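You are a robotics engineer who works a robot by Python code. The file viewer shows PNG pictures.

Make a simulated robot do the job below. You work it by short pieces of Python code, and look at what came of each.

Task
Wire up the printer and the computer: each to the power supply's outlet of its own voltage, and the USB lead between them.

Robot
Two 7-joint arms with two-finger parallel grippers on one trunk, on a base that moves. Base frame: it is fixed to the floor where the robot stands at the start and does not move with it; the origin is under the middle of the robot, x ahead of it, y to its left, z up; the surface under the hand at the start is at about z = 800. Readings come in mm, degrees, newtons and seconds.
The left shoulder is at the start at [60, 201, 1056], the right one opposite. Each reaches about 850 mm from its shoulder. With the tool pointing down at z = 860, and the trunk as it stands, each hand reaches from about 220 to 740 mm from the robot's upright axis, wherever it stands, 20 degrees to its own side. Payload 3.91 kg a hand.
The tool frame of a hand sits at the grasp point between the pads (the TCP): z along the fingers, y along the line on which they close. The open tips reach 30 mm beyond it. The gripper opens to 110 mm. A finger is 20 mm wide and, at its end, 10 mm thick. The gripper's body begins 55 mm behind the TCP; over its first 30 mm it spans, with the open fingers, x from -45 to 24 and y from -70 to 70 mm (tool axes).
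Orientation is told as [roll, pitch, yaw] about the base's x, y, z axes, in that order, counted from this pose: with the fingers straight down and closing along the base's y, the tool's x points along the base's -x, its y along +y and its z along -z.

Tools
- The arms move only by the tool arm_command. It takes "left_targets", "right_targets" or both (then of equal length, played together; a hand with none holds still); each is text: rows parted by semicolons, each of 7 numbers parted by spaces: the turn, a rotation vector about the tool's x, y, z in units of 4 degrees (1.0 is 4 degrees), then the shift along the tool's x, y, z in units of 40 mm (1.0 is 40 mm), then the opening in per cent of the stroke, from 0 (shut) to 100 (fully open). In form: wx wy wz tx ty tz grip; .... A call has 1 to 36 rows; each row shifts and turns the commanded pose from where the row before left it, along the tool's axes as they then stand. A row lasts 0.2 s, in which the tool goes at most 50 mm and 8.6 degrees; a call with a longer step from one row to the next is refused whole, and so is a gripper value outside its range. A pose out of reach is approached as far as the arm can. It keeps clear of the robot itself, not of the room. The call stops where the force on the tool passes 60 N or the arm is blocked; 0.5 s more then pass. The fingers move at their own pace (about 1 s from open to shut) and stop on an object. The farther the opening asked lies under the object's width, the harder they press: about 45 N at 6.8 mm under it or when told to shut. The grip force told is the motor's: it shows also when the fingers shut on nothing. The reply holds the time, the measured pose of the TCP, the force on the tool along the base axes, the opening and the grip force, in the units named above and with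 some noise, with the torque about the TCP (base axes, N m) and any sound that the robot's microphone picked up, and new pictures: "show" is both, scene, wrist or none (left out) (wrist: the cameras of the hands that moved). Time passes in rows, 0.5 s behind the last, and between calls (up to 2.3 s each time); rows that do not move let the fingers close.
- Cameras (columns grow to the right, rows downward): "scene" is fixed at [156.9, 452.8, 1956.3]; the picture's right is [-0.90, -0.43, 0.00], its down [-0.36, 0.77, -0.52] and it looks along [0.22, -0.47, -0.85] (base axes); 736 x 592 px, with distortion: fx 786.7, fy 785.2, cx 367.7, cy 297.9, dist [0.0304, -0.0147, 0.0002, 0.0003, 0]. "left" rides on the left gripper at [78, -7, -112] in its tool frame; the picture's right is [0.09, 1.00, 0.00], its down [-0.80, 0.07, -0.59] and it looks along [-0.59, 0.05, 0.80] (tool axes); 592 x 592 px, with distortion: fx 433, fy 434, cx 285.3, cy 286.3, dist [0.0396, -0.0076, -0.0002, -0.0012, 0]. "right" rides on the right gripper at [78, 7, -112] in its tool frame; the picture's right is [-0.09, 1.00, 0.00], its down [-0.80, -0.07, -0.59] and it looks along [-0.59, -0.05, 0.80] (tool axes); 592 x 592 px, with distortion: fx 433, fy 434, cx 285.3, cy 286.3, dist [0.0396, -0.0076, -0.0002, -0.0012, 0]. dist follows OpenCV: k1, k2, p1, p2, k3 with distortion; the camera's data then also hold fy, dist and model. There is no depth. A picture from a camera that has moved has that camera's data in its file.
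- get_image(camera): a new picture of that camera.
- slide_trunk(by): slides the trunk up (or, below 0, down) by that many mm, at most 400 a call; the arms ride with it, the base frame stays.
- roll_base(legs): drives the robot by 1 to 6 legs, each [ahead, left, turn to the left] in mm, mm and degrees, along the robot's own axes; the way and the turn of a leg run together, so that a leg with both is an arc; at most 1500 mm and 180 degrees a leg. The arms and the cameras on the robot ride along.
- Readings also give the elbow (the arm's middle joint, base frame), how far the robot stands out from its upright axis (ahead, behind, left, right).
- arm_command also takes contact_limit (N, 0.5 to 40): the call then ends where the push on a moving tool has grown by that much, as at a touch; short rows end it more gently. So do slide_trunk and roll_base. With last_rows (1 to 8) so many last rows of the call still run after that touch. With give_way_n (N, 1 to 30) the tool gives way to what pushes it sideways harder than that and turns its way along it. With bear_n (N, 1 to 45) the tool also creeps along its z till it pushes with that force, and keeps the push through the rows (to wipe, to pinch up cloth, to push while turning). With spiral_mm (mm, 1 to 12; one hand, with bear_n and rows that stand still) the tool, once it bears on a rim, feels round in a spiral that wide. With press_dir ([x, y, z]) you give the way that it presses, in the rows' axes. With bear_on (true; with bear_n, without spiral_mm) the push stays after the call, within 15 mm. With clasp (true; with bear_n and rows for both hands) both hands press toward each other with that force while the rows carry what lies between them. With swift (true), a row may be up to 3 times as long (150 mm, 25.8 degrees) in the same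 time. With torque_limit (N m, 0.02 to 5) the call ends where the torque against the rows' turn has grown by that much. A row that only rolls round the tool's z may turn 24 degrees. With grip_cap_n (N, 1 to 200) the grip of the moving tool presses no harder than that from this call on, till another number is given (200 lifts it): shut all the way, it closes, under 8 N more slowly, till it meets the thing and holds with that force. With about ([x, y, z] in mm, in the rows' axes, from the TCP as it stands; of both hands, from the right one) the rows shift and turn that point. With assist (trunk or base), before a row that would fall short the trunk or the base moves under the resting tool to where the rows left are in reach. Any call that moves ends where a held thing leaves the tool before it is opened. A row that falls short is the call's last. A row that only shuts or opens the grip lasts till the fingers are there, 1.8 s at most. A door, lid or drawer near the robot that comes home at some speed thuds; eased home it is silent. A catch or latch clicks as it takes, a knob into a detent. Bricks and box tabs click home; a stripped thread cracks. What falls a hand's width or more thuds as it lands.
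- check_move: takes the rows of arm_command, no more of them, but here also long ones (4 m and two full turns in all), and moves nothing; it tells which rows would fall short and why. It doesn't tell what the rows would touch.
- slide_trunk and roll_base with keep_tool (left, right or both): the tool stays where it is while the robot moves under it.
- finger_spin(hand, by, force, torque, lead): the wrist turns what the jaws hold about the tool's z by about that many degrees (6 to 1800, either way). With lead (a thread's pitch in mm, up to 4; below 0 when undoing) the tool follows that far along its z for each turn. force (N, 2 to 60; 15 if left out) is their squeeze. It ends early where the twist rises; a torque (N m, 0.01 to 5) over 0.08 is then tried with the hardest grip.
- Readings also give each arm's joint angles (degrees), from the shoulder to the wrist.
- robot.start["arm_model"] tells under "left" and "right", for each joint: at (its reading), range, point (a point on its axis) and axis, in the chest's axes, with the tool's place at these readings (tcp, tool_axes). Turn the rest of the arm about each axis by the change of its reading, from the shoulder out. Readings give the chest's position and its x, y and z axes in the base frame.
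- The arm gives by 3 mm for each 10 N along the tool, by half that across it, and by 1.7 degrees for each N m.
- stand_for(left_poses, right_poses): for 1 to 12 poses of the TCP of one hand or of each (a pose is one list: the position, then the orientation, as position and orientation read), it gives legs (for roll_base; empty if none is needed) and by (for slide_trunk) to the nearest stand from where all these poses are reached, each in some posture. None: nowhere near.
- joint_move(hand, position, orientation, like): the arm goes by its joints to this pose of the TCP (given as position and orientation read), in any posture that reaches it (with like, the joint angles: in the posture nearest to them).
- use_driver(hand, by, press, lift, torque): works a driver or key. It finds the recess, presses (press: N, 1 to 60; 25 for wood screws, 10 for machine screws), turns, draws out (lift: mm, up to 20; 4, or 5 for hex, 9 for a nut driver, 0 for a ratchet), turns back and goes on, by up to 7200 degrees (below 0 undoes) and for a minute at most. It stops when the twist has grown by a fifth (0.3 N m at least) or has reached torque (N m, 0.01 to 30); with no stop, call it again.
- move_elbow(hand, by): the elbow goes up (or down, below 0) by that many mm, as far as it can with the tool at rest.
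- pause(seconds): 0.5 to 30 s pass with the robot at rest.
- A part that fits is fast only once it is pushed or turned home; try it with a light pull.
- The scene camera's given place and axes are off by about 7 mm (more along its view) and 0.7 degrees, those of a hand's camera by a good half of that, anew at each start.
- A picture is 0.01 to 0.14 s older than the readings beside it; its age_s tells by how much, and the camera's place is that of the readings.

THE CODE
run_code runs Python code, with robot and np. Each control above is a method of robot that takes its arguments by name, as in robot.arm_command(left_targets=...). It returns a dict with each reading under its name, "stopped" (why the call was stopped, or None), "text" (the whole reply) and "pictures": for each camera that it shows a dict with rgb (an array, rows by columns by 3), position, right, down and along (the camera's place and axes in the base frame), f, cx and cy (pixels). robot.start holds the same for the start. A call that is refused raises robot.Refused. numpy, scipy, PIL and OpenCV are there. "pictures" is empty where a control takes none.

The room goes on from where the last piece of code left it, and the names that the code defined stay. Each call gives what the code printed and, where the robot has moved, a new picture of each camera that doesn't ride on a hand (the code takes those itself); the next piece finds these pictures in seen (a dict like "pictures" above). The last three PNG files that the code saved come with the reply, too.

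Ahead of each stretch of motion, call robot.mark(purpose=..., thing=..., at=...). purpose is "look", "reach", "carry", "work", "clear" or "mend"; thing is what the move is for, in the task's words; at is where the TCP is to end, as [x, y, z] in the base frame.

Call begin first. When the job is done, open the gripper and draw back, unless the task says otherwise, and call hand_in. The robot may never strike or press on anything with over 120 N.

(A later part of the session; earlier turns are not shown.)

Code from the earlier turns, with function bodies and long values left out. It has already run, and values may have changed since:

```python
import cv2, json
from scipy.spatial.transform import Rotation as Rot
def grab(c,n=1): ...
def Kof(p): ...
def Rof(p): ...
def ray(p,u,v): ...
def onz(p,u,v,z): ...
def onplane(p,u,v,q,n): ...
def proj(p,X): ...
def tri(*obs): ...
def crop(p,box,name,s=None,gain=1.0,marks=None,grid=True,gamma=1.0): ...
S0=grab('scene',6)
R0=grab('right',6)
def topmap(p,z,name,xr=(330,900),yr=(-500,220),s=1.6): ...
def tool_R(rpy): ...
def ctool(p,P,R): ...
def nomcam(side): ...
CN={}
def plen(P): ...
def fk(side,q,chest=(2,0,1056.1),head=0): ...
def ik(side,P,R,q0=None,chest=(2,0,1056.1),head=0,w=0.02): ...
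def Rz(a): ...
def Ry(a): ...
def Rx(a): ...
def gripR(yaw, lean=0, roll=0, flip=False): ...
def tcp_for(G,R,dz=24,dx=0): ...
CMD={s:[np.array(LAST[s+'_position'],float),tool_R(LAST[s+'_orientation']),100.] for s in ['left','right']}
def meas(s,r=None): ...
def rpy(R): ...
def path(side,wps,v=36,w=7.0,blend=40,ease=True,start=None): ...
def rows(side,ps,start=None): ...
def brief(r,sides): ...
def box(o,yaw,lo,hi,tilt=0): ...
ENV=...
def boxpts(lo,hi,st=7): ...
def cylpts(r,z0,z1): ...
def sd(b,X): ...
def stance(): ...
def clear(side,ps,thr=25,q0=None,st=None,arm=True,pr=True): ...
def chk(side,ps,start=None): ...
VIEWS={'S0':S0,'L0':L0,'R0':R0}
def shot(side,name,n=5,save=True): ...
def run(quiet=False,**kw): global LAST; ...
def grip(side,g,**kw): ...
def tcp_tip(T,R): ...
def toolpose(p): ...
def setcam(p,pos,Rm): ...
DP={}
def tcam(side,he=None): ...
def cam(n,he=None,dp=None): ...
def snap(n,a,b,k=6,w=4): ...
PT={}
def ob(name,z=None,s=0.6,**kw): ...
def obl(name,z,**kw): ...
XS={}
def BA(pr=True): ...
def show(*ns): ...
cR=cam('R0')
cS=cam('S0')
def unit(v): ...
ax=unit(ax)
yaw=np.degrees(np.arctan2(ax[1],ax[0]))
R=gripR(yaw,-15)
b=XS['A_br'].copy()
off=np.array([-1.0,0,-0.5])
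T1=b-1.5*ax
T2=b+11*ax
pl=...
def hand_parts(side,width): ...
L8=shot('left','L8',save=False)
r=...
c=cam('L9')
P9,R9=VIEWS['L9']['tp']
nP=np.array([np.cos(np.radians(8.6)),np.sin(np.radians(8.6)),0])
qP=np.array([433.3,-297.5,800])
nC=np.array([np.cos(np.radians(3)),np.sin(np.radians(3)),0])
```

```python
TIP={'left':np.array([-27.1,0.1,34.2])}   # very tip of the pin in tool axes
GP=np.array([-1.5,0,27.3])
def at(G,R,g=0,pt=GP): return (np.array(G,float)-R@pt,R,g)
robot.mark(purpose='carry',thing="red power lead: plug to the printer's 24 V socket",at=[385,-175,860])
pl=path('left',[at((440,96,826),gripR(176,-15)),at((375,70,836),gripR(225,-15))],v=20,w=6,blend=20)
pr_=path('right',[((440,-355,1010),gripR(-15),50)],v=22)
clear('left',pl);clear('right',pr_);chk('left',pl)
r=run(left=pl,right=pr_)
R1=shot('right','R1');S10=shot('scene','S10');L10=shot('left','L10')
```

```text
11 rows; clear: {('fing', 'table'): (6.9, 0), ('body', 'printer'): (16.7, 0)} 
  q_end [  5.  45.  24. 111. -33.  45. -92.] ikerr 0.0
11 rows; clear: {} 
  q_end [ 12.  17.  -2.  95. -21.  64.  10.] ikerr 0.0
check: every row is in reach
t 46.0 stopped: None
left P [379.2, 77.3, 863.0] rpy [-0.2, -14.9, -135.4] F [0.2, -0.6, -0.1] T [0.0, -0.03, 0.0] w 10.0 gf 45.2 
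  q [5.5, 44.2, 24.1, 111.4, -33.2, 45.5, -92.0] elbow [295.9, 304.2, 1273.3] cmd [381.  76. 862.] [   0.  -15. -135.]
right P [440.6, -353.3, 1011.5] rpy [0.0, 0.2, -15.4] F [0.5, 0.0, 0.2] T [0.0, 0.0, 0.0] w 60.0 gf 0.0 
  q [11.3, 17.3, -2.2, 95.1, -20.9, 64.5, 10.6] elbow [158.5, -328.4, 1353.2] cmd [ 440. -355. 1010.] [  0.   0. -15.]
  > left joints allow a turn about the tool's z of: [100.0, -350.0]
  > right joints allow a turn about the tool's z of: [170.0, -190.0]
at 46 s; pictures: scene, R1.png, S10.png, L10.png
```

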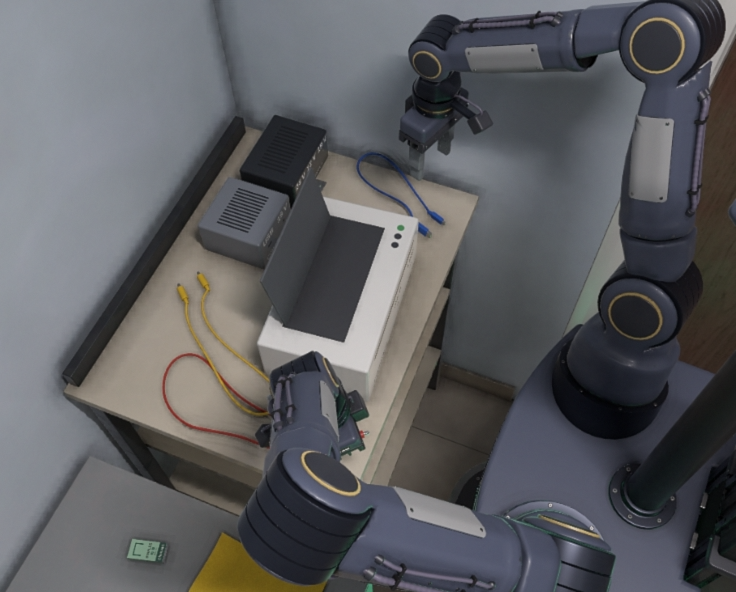

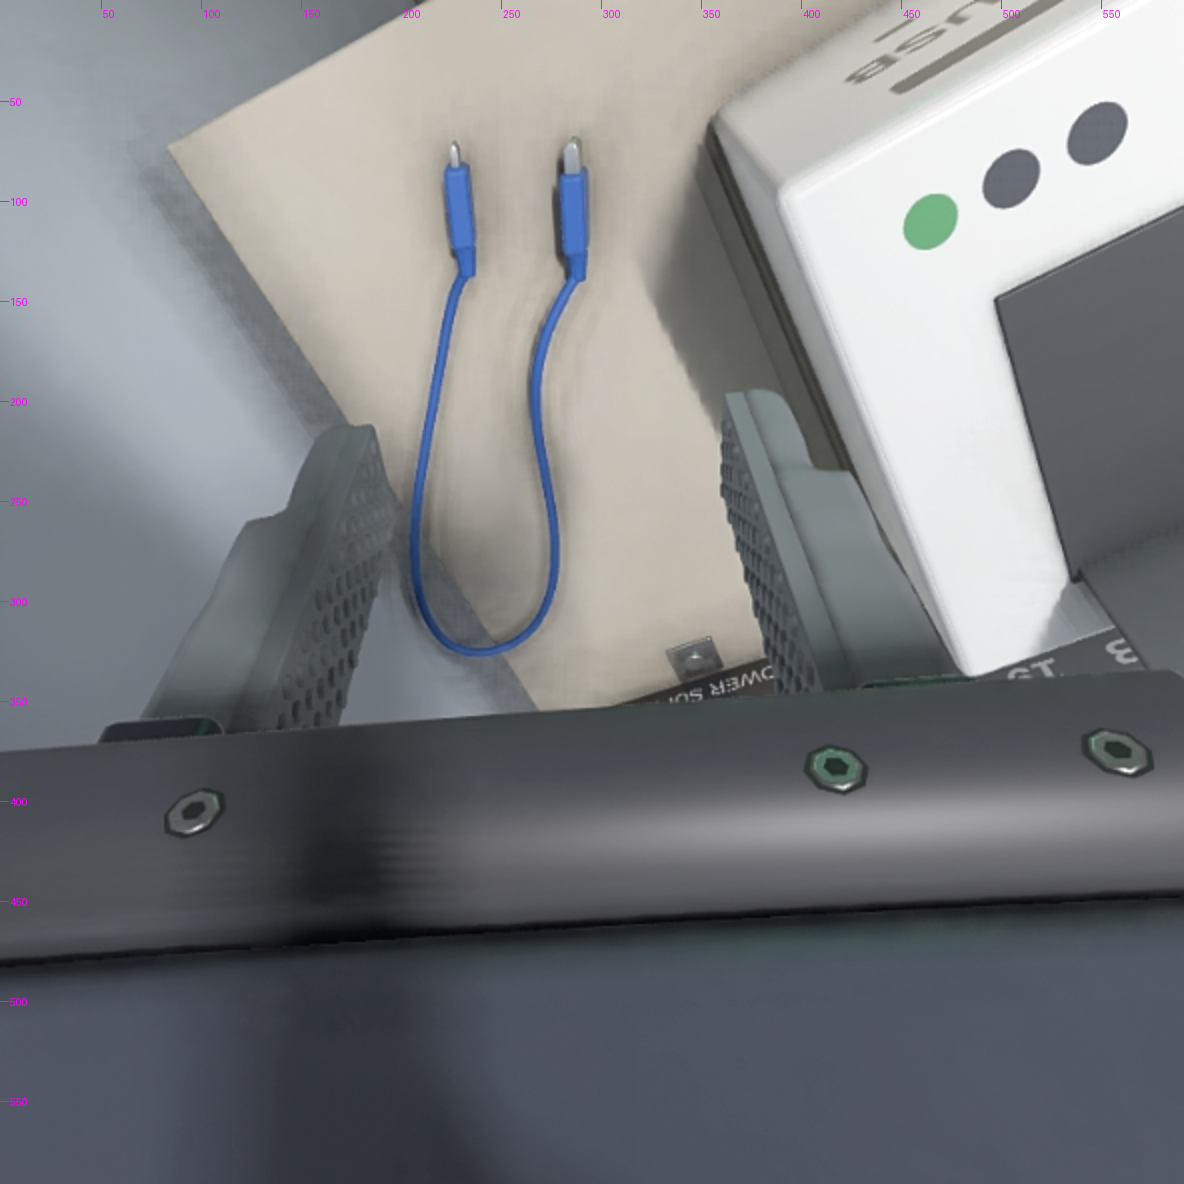

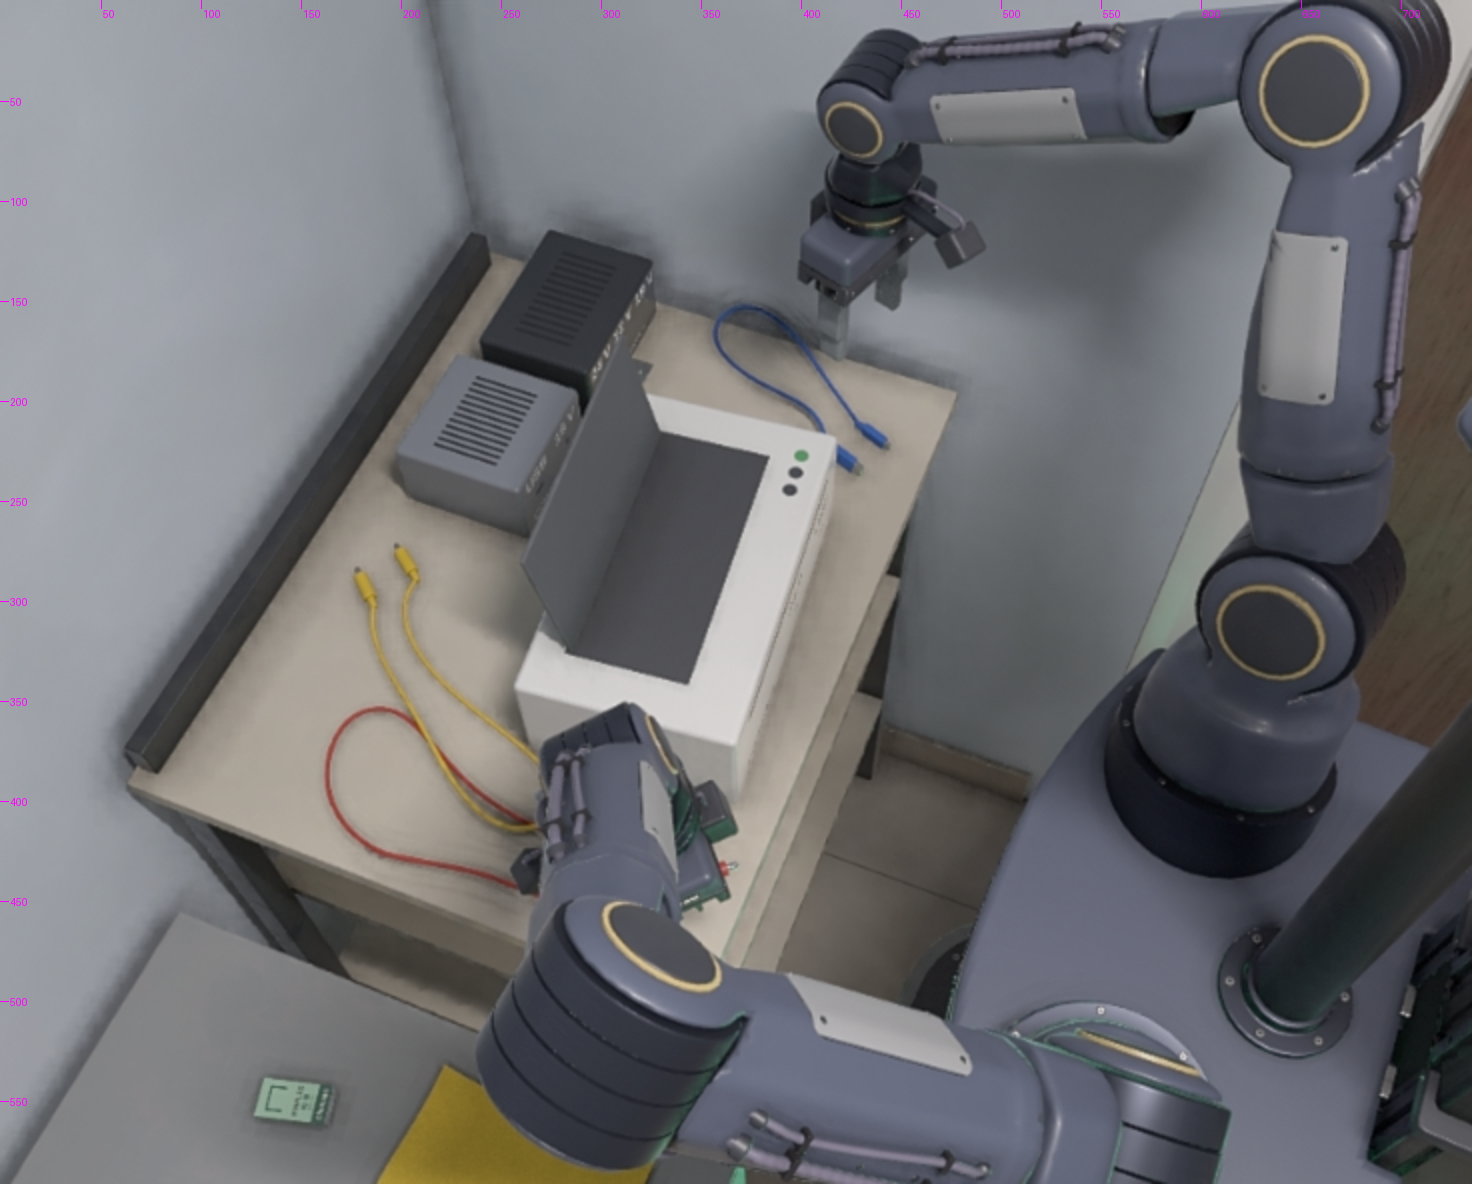

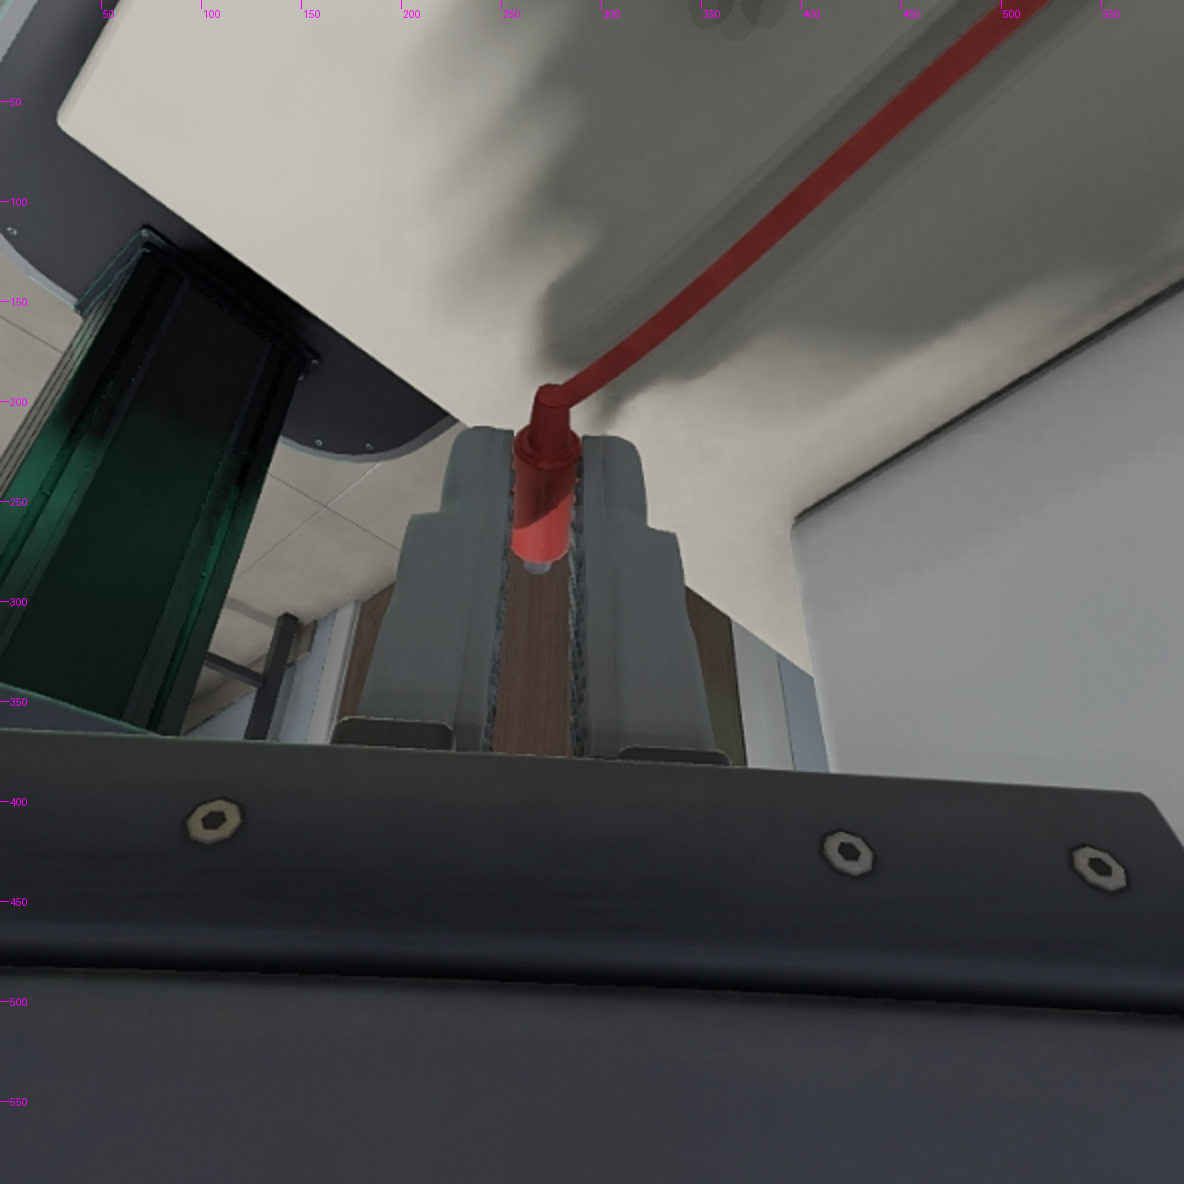

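```python
pl=path('left',[at((350,15,842),gripR(270,-15)),at((345,-55,848),gripR(310,-15))],v=20,w=6.5,blend=20)
clear('left',pl);chk('left',pl)
r=run(left=pl)
S11=shot('scene','S11',save=False);L11=shot('left','L11')
topmap(cam('S11'),803,'b.png',xr=(320,830),yr=(-200,220),s=2.2)
```

```text
15 rows; clear: {('body', 'printer'): (17.1, 12), ('fing', 'printer'): (23.0, 8), ('side', 'printer'): (24.7, 8)} 
  q_end [-52.  45. -14. 121. -10.  14.  -0.] ikerr 0.0
check: every row is in reach
t 50.2 stopped: None
left P [338.1, -49.8, 873.3] rpy [0.4, -15.1, -50.4] F [0.2, -0.1, -0.1] T [0.0, -0.01, 0.0] w 10.0 gf 44.9 
  q [-51.8, 44.6, -14.1, 121.2, -13.5, 13.6, 2.9] elbow [209.3, 109.4, 1345.1] cmd [339.5 -48.5 874. ] [ -0. -15. -50.]
  > left joints allow a turn about the tool's z of: [230.0, -240.0]
at 50 s; pictures: scene, L11.png, b.png
```

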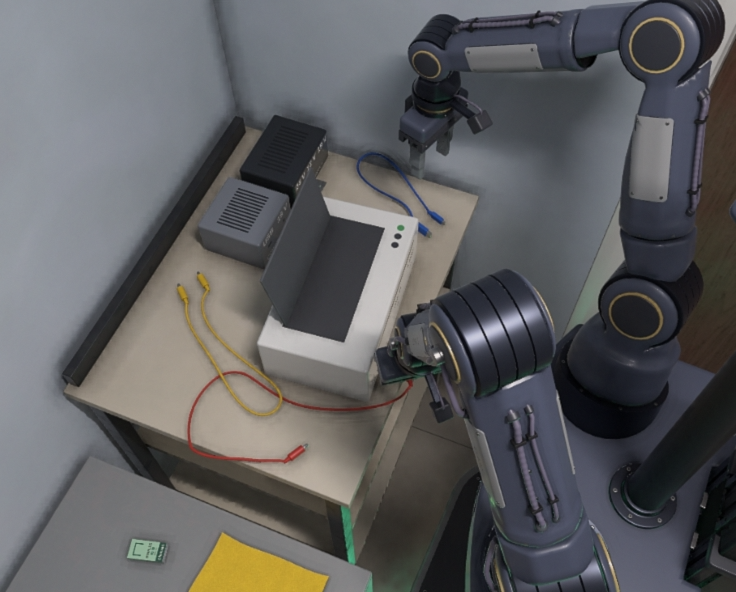

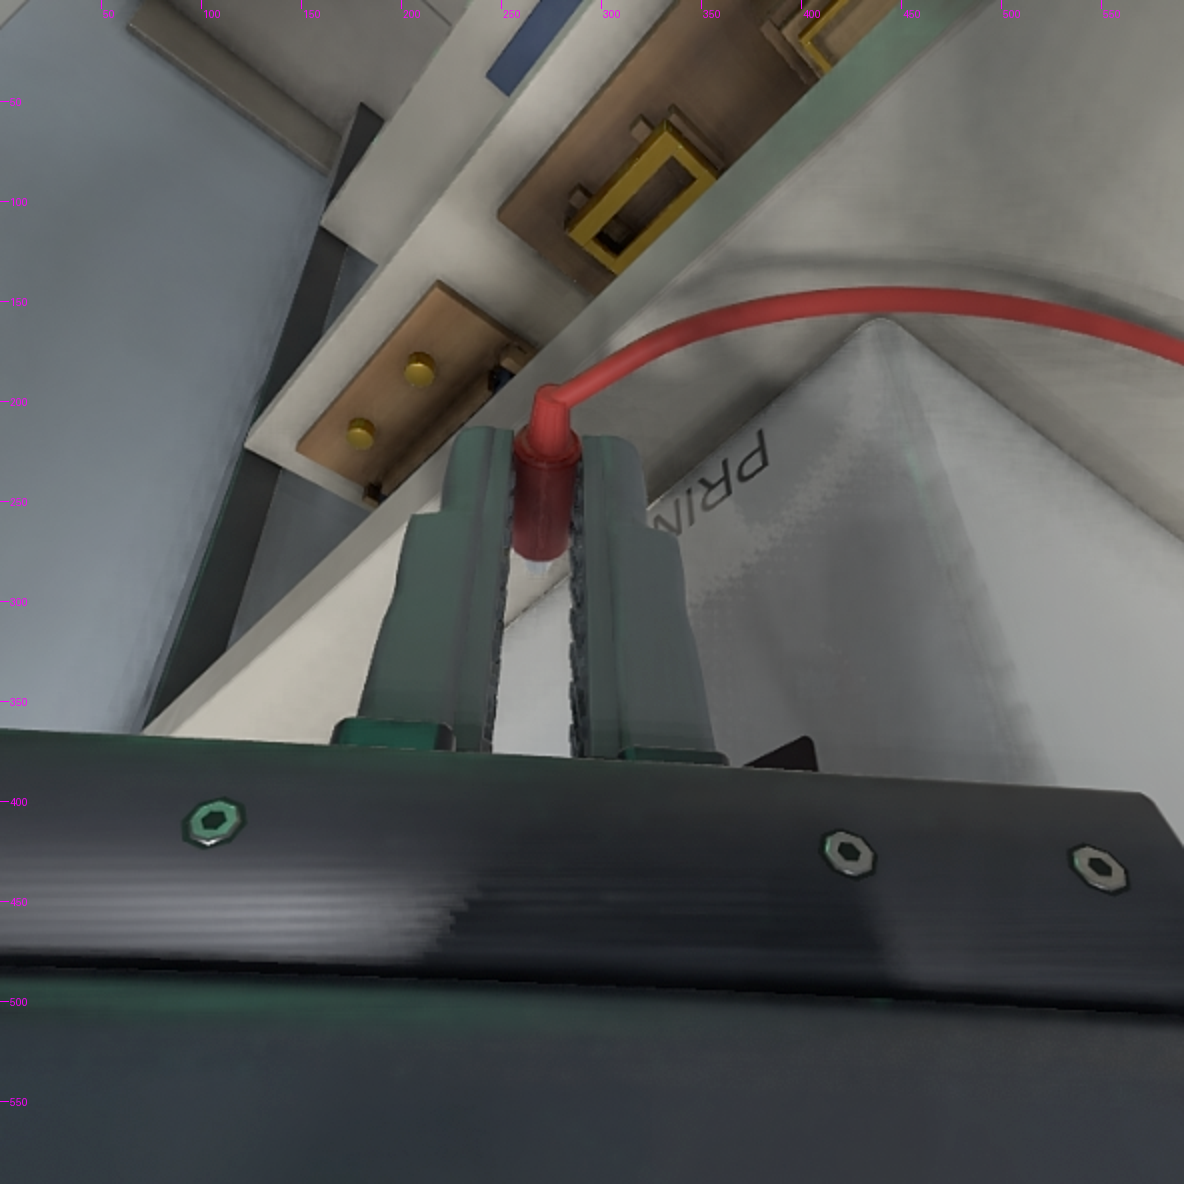

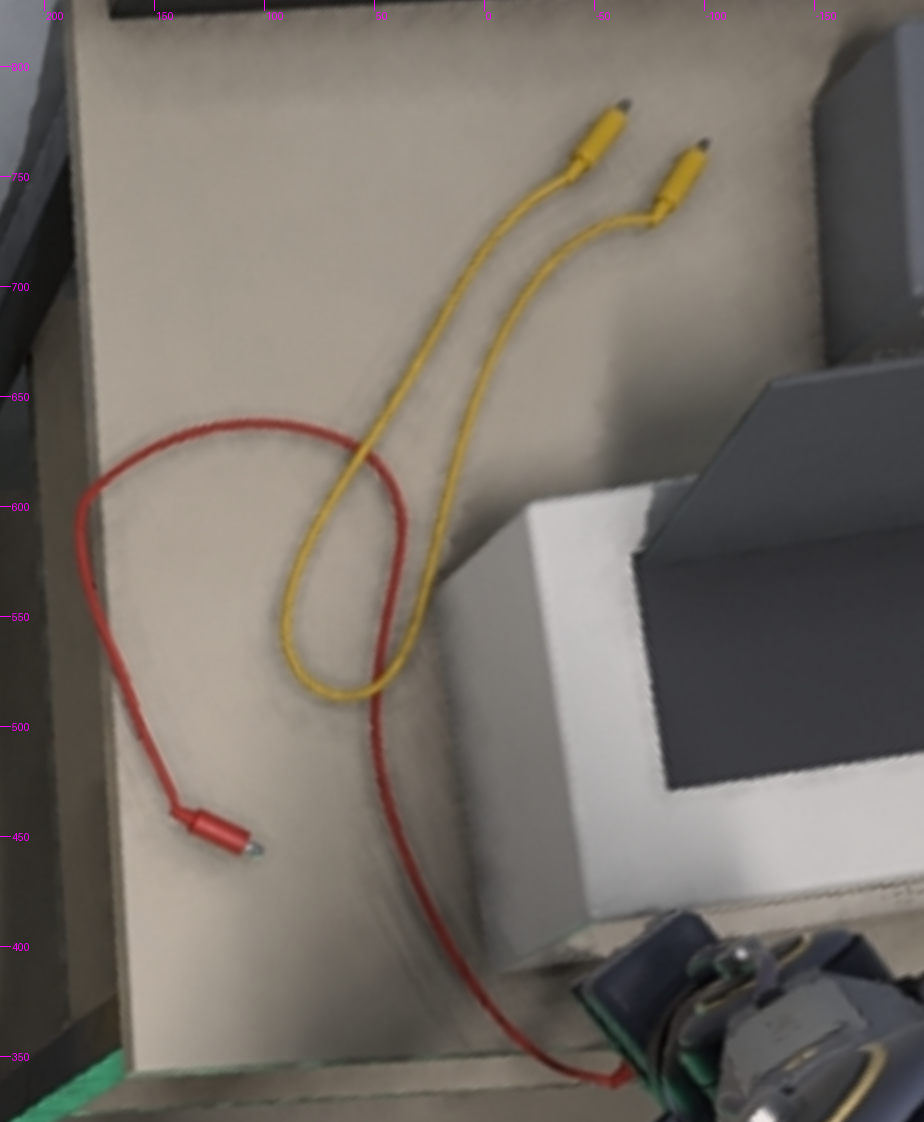

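```python
S24=np.array([414.1,-170.6,834.]);R=gripR(8.6,-15)
pl=path('left',[at((350,-125,846),gripR(-15,-15)),at(S24-22*nP+[0,0,2],R,pt=TIP['left'])],v=20,w=6.5,blend=20)
clear('left',pl);chk('left',pl)
r=run(left=pl)
S12=shot('scene','S12',save=False);L12=shot('left','L12')
crop(L12,(210,230,330,350),'a.png',gamma=0.8,marks=proj(cam('L12'),[S24]))
```

```text
10 rows; clear: {('body', 'printer'): (22.1, 0)} 
  q_end [-79.  70. -33.  90.  12.  38.  58.] ikerr 0.0
check: every row is in reach
t 52.8 stopped: None
left P [357.4, -178.6, 861.9] rpy [0.1, -15.2, 8.5] F [0.4, -0.3, -0.3] T [0.02, 0.01, -0.04] w 10.0 gf 44.8 
  q [-79.5, 69.7, -33.4, 90.6, 12.6, 37.7, 57.8] elbow [122.2, -52.2, 1274.0] cmd [ 357.7 -179.2  862. ] [ -0.  -15.    8.6]
  > left joints allow a turn about the tool's z of: [280.0, -130.0]
at 53 s; pictures: scene, L12.png, a.png
```

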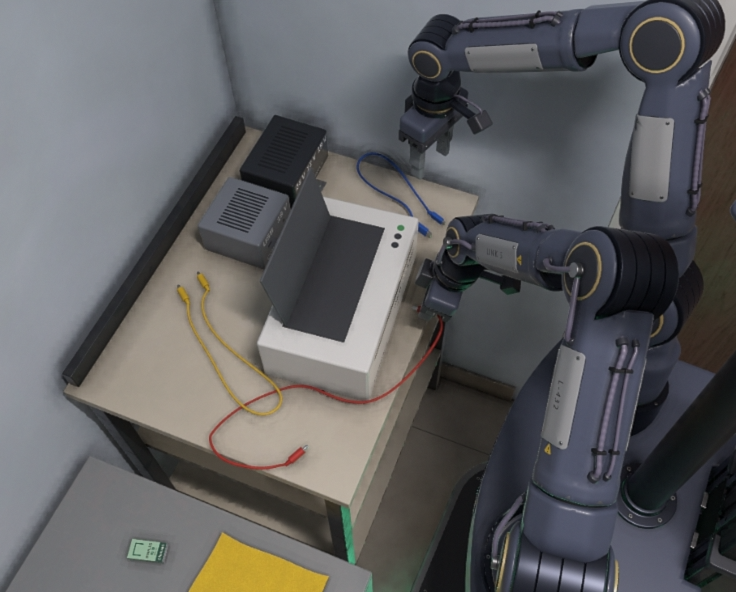

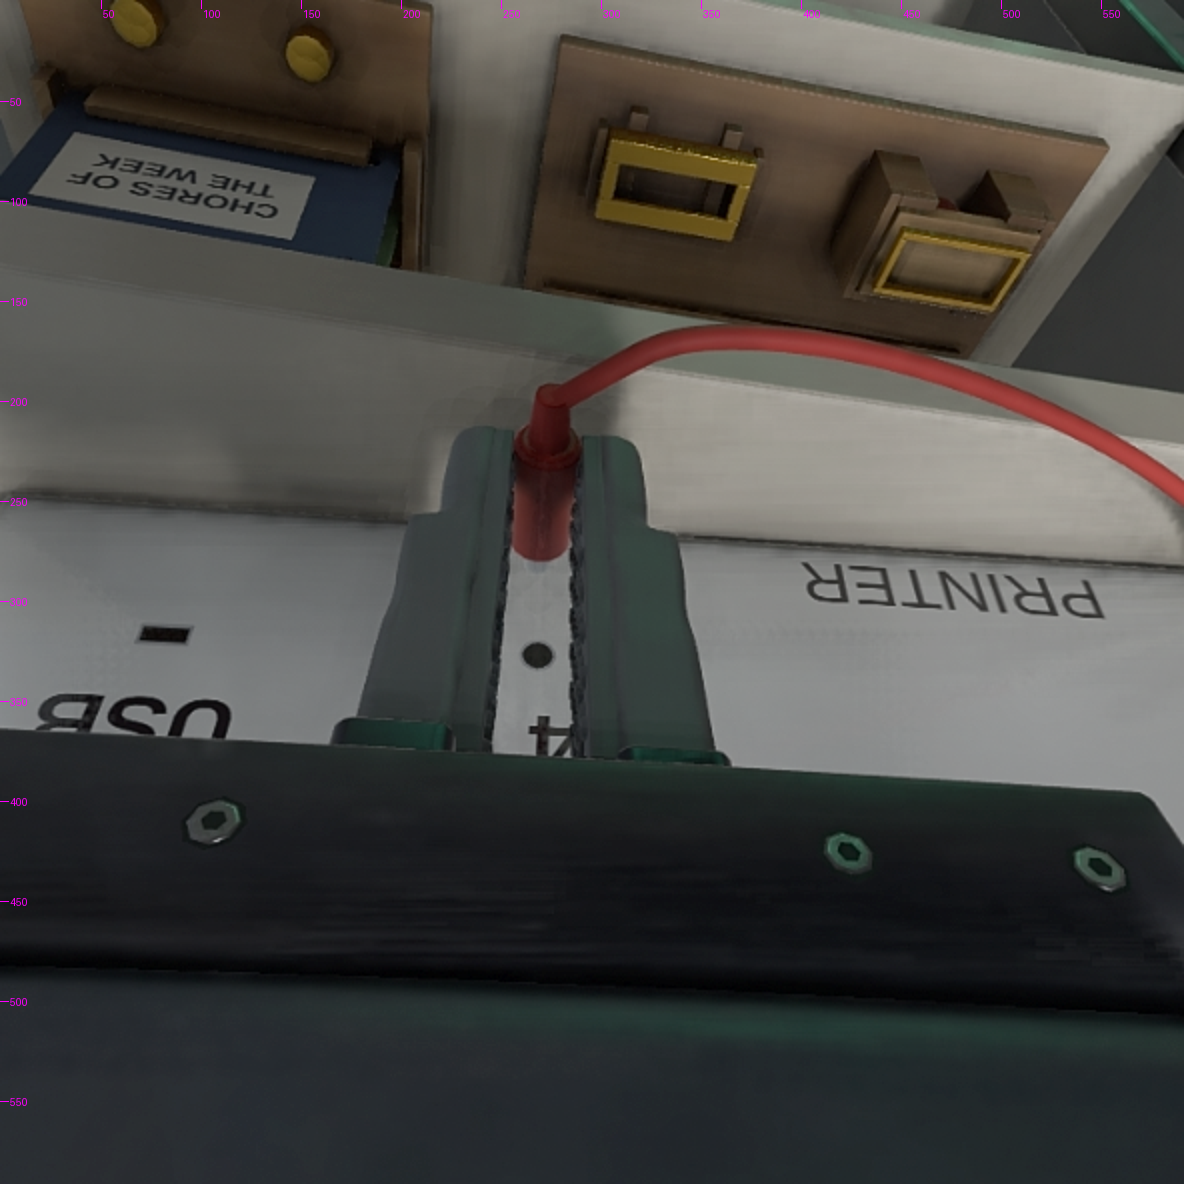

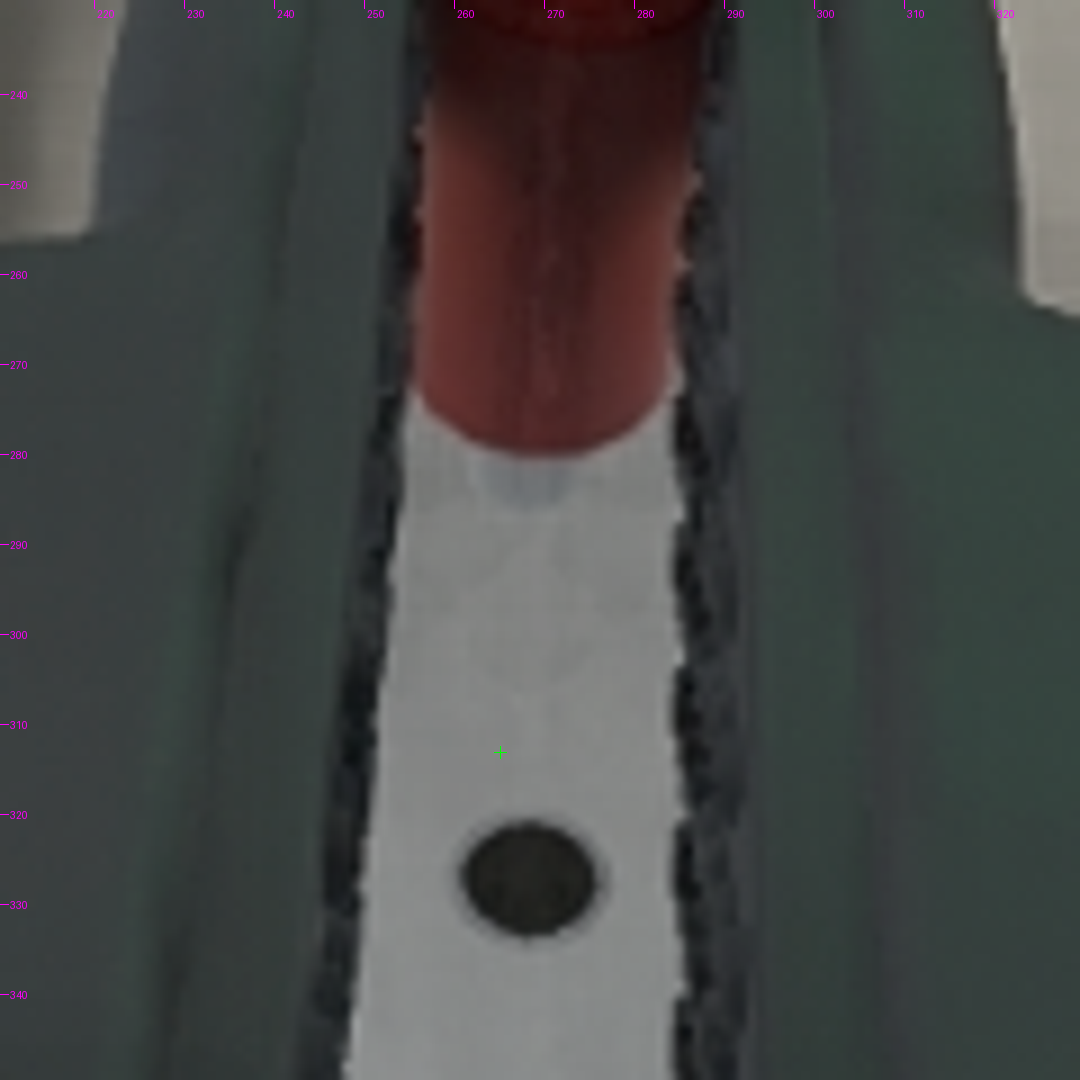

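```python
def blob(n,u,v,r=8,dark=True,ch=None):
    a=VIEWS[n]['rgb'].astype(float);a=a.mean(2) if ch is None else a[...,ch]
    for _ in range(2):
        x0,y0=int(round(u))-r,int(round(v))-r;x0=max(x0,0);y0=max(y0,0);w=a[y0:y0+2*r+1,x0:x0+2*r+1]
        if not dark: w=-w
        bg=np.median(np.r_[w[0],w[-1],w[:,0],w[:,-1]]);fg=np.percentile(w,2)
        m=np.clip((bg-w)/(bg-fg)*2-.5,0,1)
        nl,lab=cv2.connectedComponents((m>0.02).astype(np.uint8));yy,xx=np.mgrid[:w.shape[0],:w.shape[1]]
        k=lab[np.unravel_index(np.argmax(m*np.exp(-((xx+x0-u)**2+(yy+y0-v)**2)/20)),m.shape)];m=m*(lab==k)
        u,v=x0+(m*xx).sum()/m.sum(),y0+(m*yy).sum()/m.sum()
    return (round(u,2),round(v,2))
o=dict(L12=blob('L12',268.4,327.1,11),R0=blob('R0',306.3,91,6));print(o);ob('p24',s=.35,**o)
o=dict(L12=blob('L12',82.5,316.5,17),R0=(212.5,116.2),R1=(447.5,15.5));print(o);ob('pUSB',s=.5,**o)
for n,a,b,c in [('btn',(232.5,171.5),(548.5,66),(394.5,244.5)),('btn2',(209.5,177.5),(505.5,89),(397.5,236)),('btn3',(186.5,183),(465,110.5),(400.5,227.5))]:
    o=dict(R0=blob('R0',*a,11,ch=0),R1=blob('R1',*b,19,ch=0),S10=blob('S10',*c,5,ch=0));print(n,o);PT.pop(n,None);ob(n,s=.35,**o)
ob('trayFR',R1=(497.3,149));ob('psu_screw',R1=(347,328.5),s=1);PT['psu_screw']['R0']=(159.5,313.5,1)
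ob('tabFR',(800,.5),R1=(83,72.5),S10=(478.5,196.5),s=1);ob('tabFL',(800,.5),L10=(27,61),S12=(349,504.5),s=1.5)
obl('tableF',(800,.5),R1=(95,66.5,205,4),L12=(330,184,560,217),L10=(40,71,215,200))
obl('prnF',(800.5,1),L12=(350,269,580,283))
BA();show('p24','pUSB','btn','btn2','btn3','trayFR','trayFL','prnF','tableF','psu_screw')
print([onz(cam('L12'),u,v,800) for u,v in [(20,245),(190,258),(350,269),(580,283)]],DP['L12'])
crop(L12,(0,230,200,370),'a.png',gamma=0.8)
crop(R1,(200,55,310,160),'b.png',gamma=0.9)
```

```text
{'L12': (np.float64(268.39), np.float64(327.22)), 'R0': (np.float64(306.61), np.float64(90.96))}
{'L12': (np.float64(81.82), np.float64(316.88)), 'R0': (212.5, 116.2), 'R1': (447.5, 15.5)}
btn {'R0': (np.float64(232.78), np.float64(172.0)), 'R1': (np.float64(548.16), np.float64(66.23)), 'S10': (np.float64(394.44), np.float64(244.52))}
btn2 {'R0': (np.float64(209.55), np.float64(177.67)), 'R1': (np.float64(505.2), np.float64(88.98)), 'S10': (np.float64(397.4), np.float64(235.89))}
btn3 {'R0': (np.float64(186.55), np.float64(183.35)), 'R1': (np.float64(464.82), np.float64(110.37)), 'S10': (np.float64(400.23), np.float64(227.45))}
left [2.63, 4.76, 2.84, 0.02, -0.39, 0.03] +- [0.39, 0.45, 0.96, 0.12, 0.13, 0.11]
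right [-2.83, 1.41, 1.86, -0.58, -0.21, 0.03] +- [0.55, 0.69, 0.95, 0.2, 0.19, 0.13]
scene [2.23, 6.56, -1.51, 0.04, -0.51, 0.04] +- [4.19, 3.82, 3.24, 0.17, 0.18, 0.13]
tip dz,dx [-3.8  0.6] cost 40.1 n 177
big res {('prn_bBL', 'L0'): [0.2, 1.5], ('prn_bBL', 'L1'): [0.6, -3.3], ('prn_bBL', 'L6'): [2.2, -0.0]}
p24 [ 412.2 -169.7  841.3] +- [0.7 0.6 0.8]
pUSB [ 424.8 -249.   841.4] +- [0.7 0.6 0.8]
btn [ 446.3 -229.6  910.2] +- [0.6 0.5 0.9]
btn2 [ 449.1 -247.4  910. ] +- [0.6 0.5 1. ]
btn3 [ 452.  -265.3  909.7] +- [0.6 0.5 1. ]
trayFR [ 475.7 -252.8  910.5] +- [0.8 0.6 1.2]
trayFL [441.4 -32.  911.8] +- [0.6 0.6 1.3]
prnF [  99.2 -382.5  800.5] +- [0.5 1.9 1. ]
tableF [  93.5 -350.7  799.9] +- [0.1 0.5 0.4]
psu_screw [ 661.2 -366.2  802. ] +- [1.7 1.3 0.9]
[array([ 434.7, -290.4,  800. ]), array([ 423.1, -209.7,  800. ]), array([ 410.6, -129. ,  800. ]), array([391.1, -10.3, 800. ])] [-0.3 -0.6 -0.5 -0.   0.   0. ]
at 53 s; pictures: a.png, b.png
```

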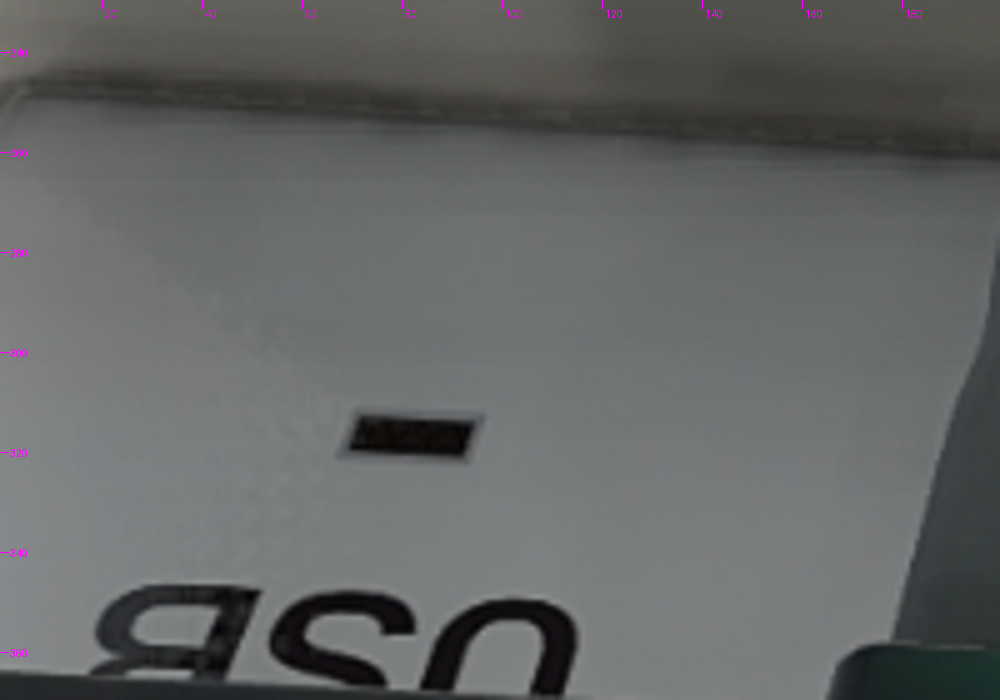

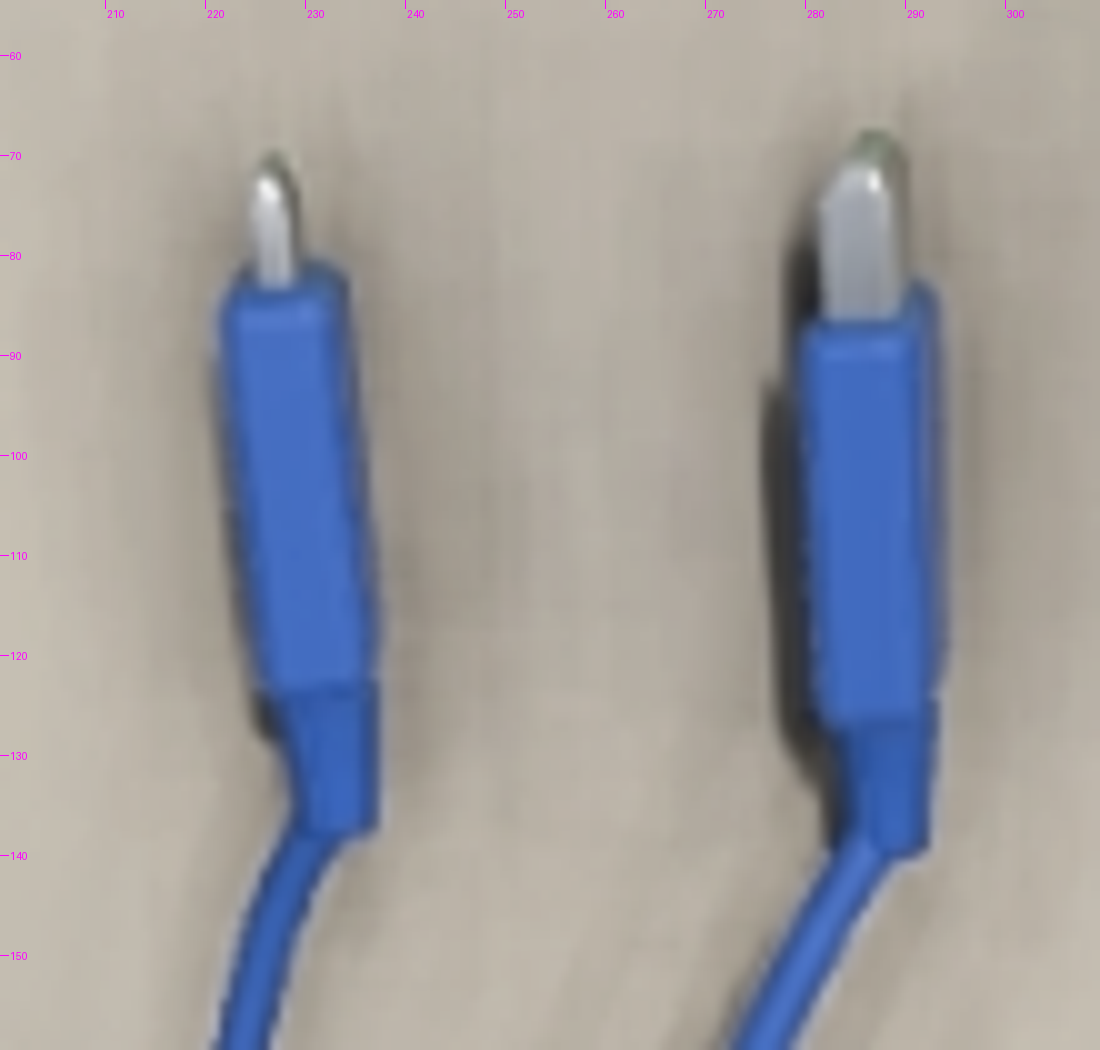

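```python
def vpose(n):
    P,R=VIEWS[n].setdefault('tp',toolpose(VIEWS[n]));dp=DP.get(n,np.zeros(6));return P+dp[:3],Rot.from_rotvec(np.radians(dp[3:])).as_matrix()@R
P9,R9=vpose('L9');tc=R9.T@(onz(cam('L9'),268.3,281,806)-P9);axT=R9.T@np.r_[ax[:2],0]
print(tc,axT);TIP['left']=tc+2.7*axT
nP=np.array([np.cos(np.radians(8.8)),np.sin(np.radians(8.8)),0])
P,R_=vpose('L12');tip=P+R_@TIP['left'];d=XS['p24']-tip;print('tip',tip,'to go',d,'along',d@nP)
R=gripR(8.8,-15);P0=CMD['left'][0]+CMD['left'][1]@TIP['left']
pl=path('left',[at(P0+d-12*nP,R,pt=TIP['left']),at(P0+d-4*nP,R,pt=TIP['left'])],v=6,blend=6)
r=run(left=pl)
L13=shot('left','L13',save=False)
tc_=tcam('left')
crop(L13,(230,250,310,330),'a.png',gamma=0.8,marks=proj(tc_,[tc,TIP['left']+4*axT]))
```

```text
[-23.8   0.1  33.3] [-1.  -0.   0.3]
tip [ 390.7 -174.6  834.9] to go [21.5  4.9  6.4] along 21.990602006820257
t 54.4 stopped: None
left P [375.2, -175.3, 867.4] rpy [0.1, -15.1, 8.5] F [-0.4, 1.0, -0.8] T [0.0, 0.01, 0.0] w 10.0 gf 44.9 
  q [-77.2, 69.2, -33.8, 89.2, 11.9, 38.6, 56.1] elbow [131.4, -49.2, 1273.5] cmd [ 375.3 -175.1  868.4] [  0.  -15.    8.8]
  > left joints allow a turn about the tool's z of: [280.0, -140.0]
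at 54 s; pictures: scene, a.png
```

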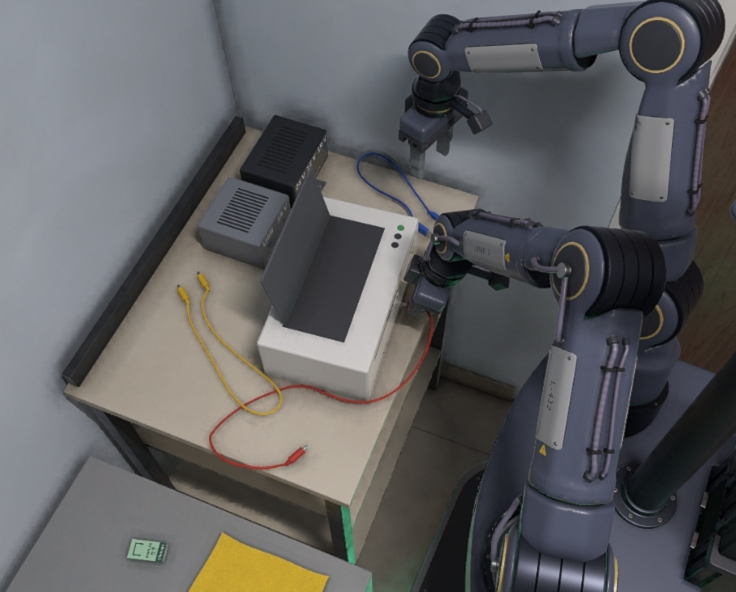

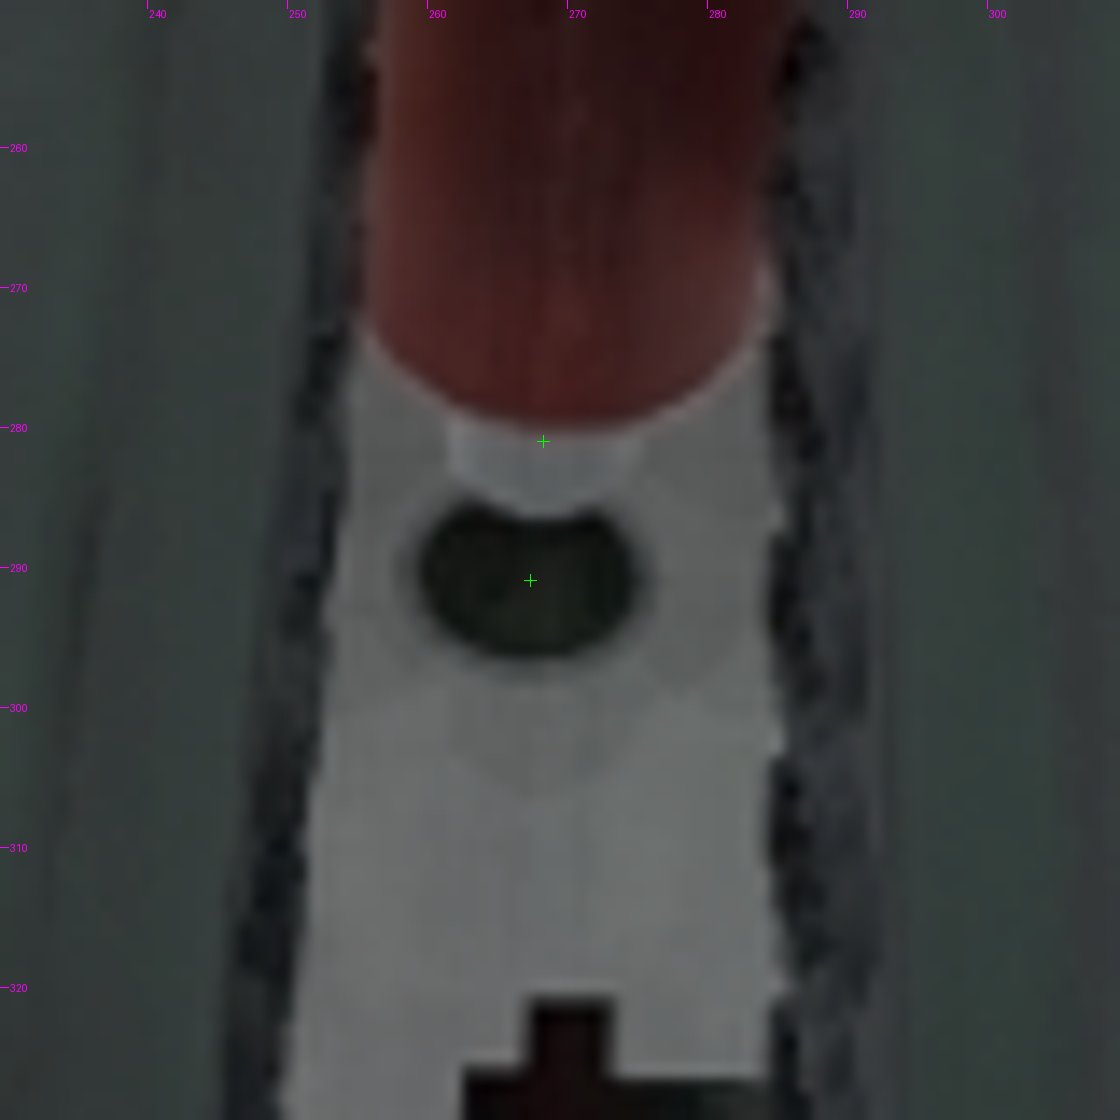

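```python
def line(side,d,step=1.5,g=None):
    P,R,g0=CMD[side];n=max(1,int(np.ceil(np.linalg.norm(d)/step)));return [(P+np.array(d)*i/n,R,g0 if g is None else g) for i in range(1,n+1)]
Pst=CMD['left'][0].copy()
robot.mark(purpose='work',thing="red power lead: press the plug home in the printer's 24 V socket",at=(Pst+14*nP).round(1).tolist())
r=run(left=line('left',17*nP),contact_limit=16)
print('went',(meas('left')[0]-Pst)@nP)
L14=shot('left','L14',save=False);crop(L14,(200,190,340,370),'a.png',gamma=0.7)
print(blob('L13',82,300,17) if 0 else '', [onz(cam('L14'),u,v,800) for u,v in []])
S14=shot('scene','S14',save=False);crop(S14,(380,260,470,350),'b.png',gamma=0.8)
```

```text
t 57.1 stopped: None
left P [386.7, -173.5, 867.2] rpy [0.1, -14.3, 8.9] F [-10.8, -2.0, 0.2] T [-0.05, 0.28, -0.03] w 10.0 gf 44.6 
  q [-74.8, 69.6, -33.5, 87.1, 11.8, 39.8, 54.9] elbow [142.1, -44.9, 1273.8] cmd [ 392.1 -172.5  868.4] [  0.  -15.    8.8]
  > left joints allow a turn about the tool's z of: [280.0, -140.0]
went 11.516468520629239
 []
at 57 s; pictures: scene, a.png, b.png
```

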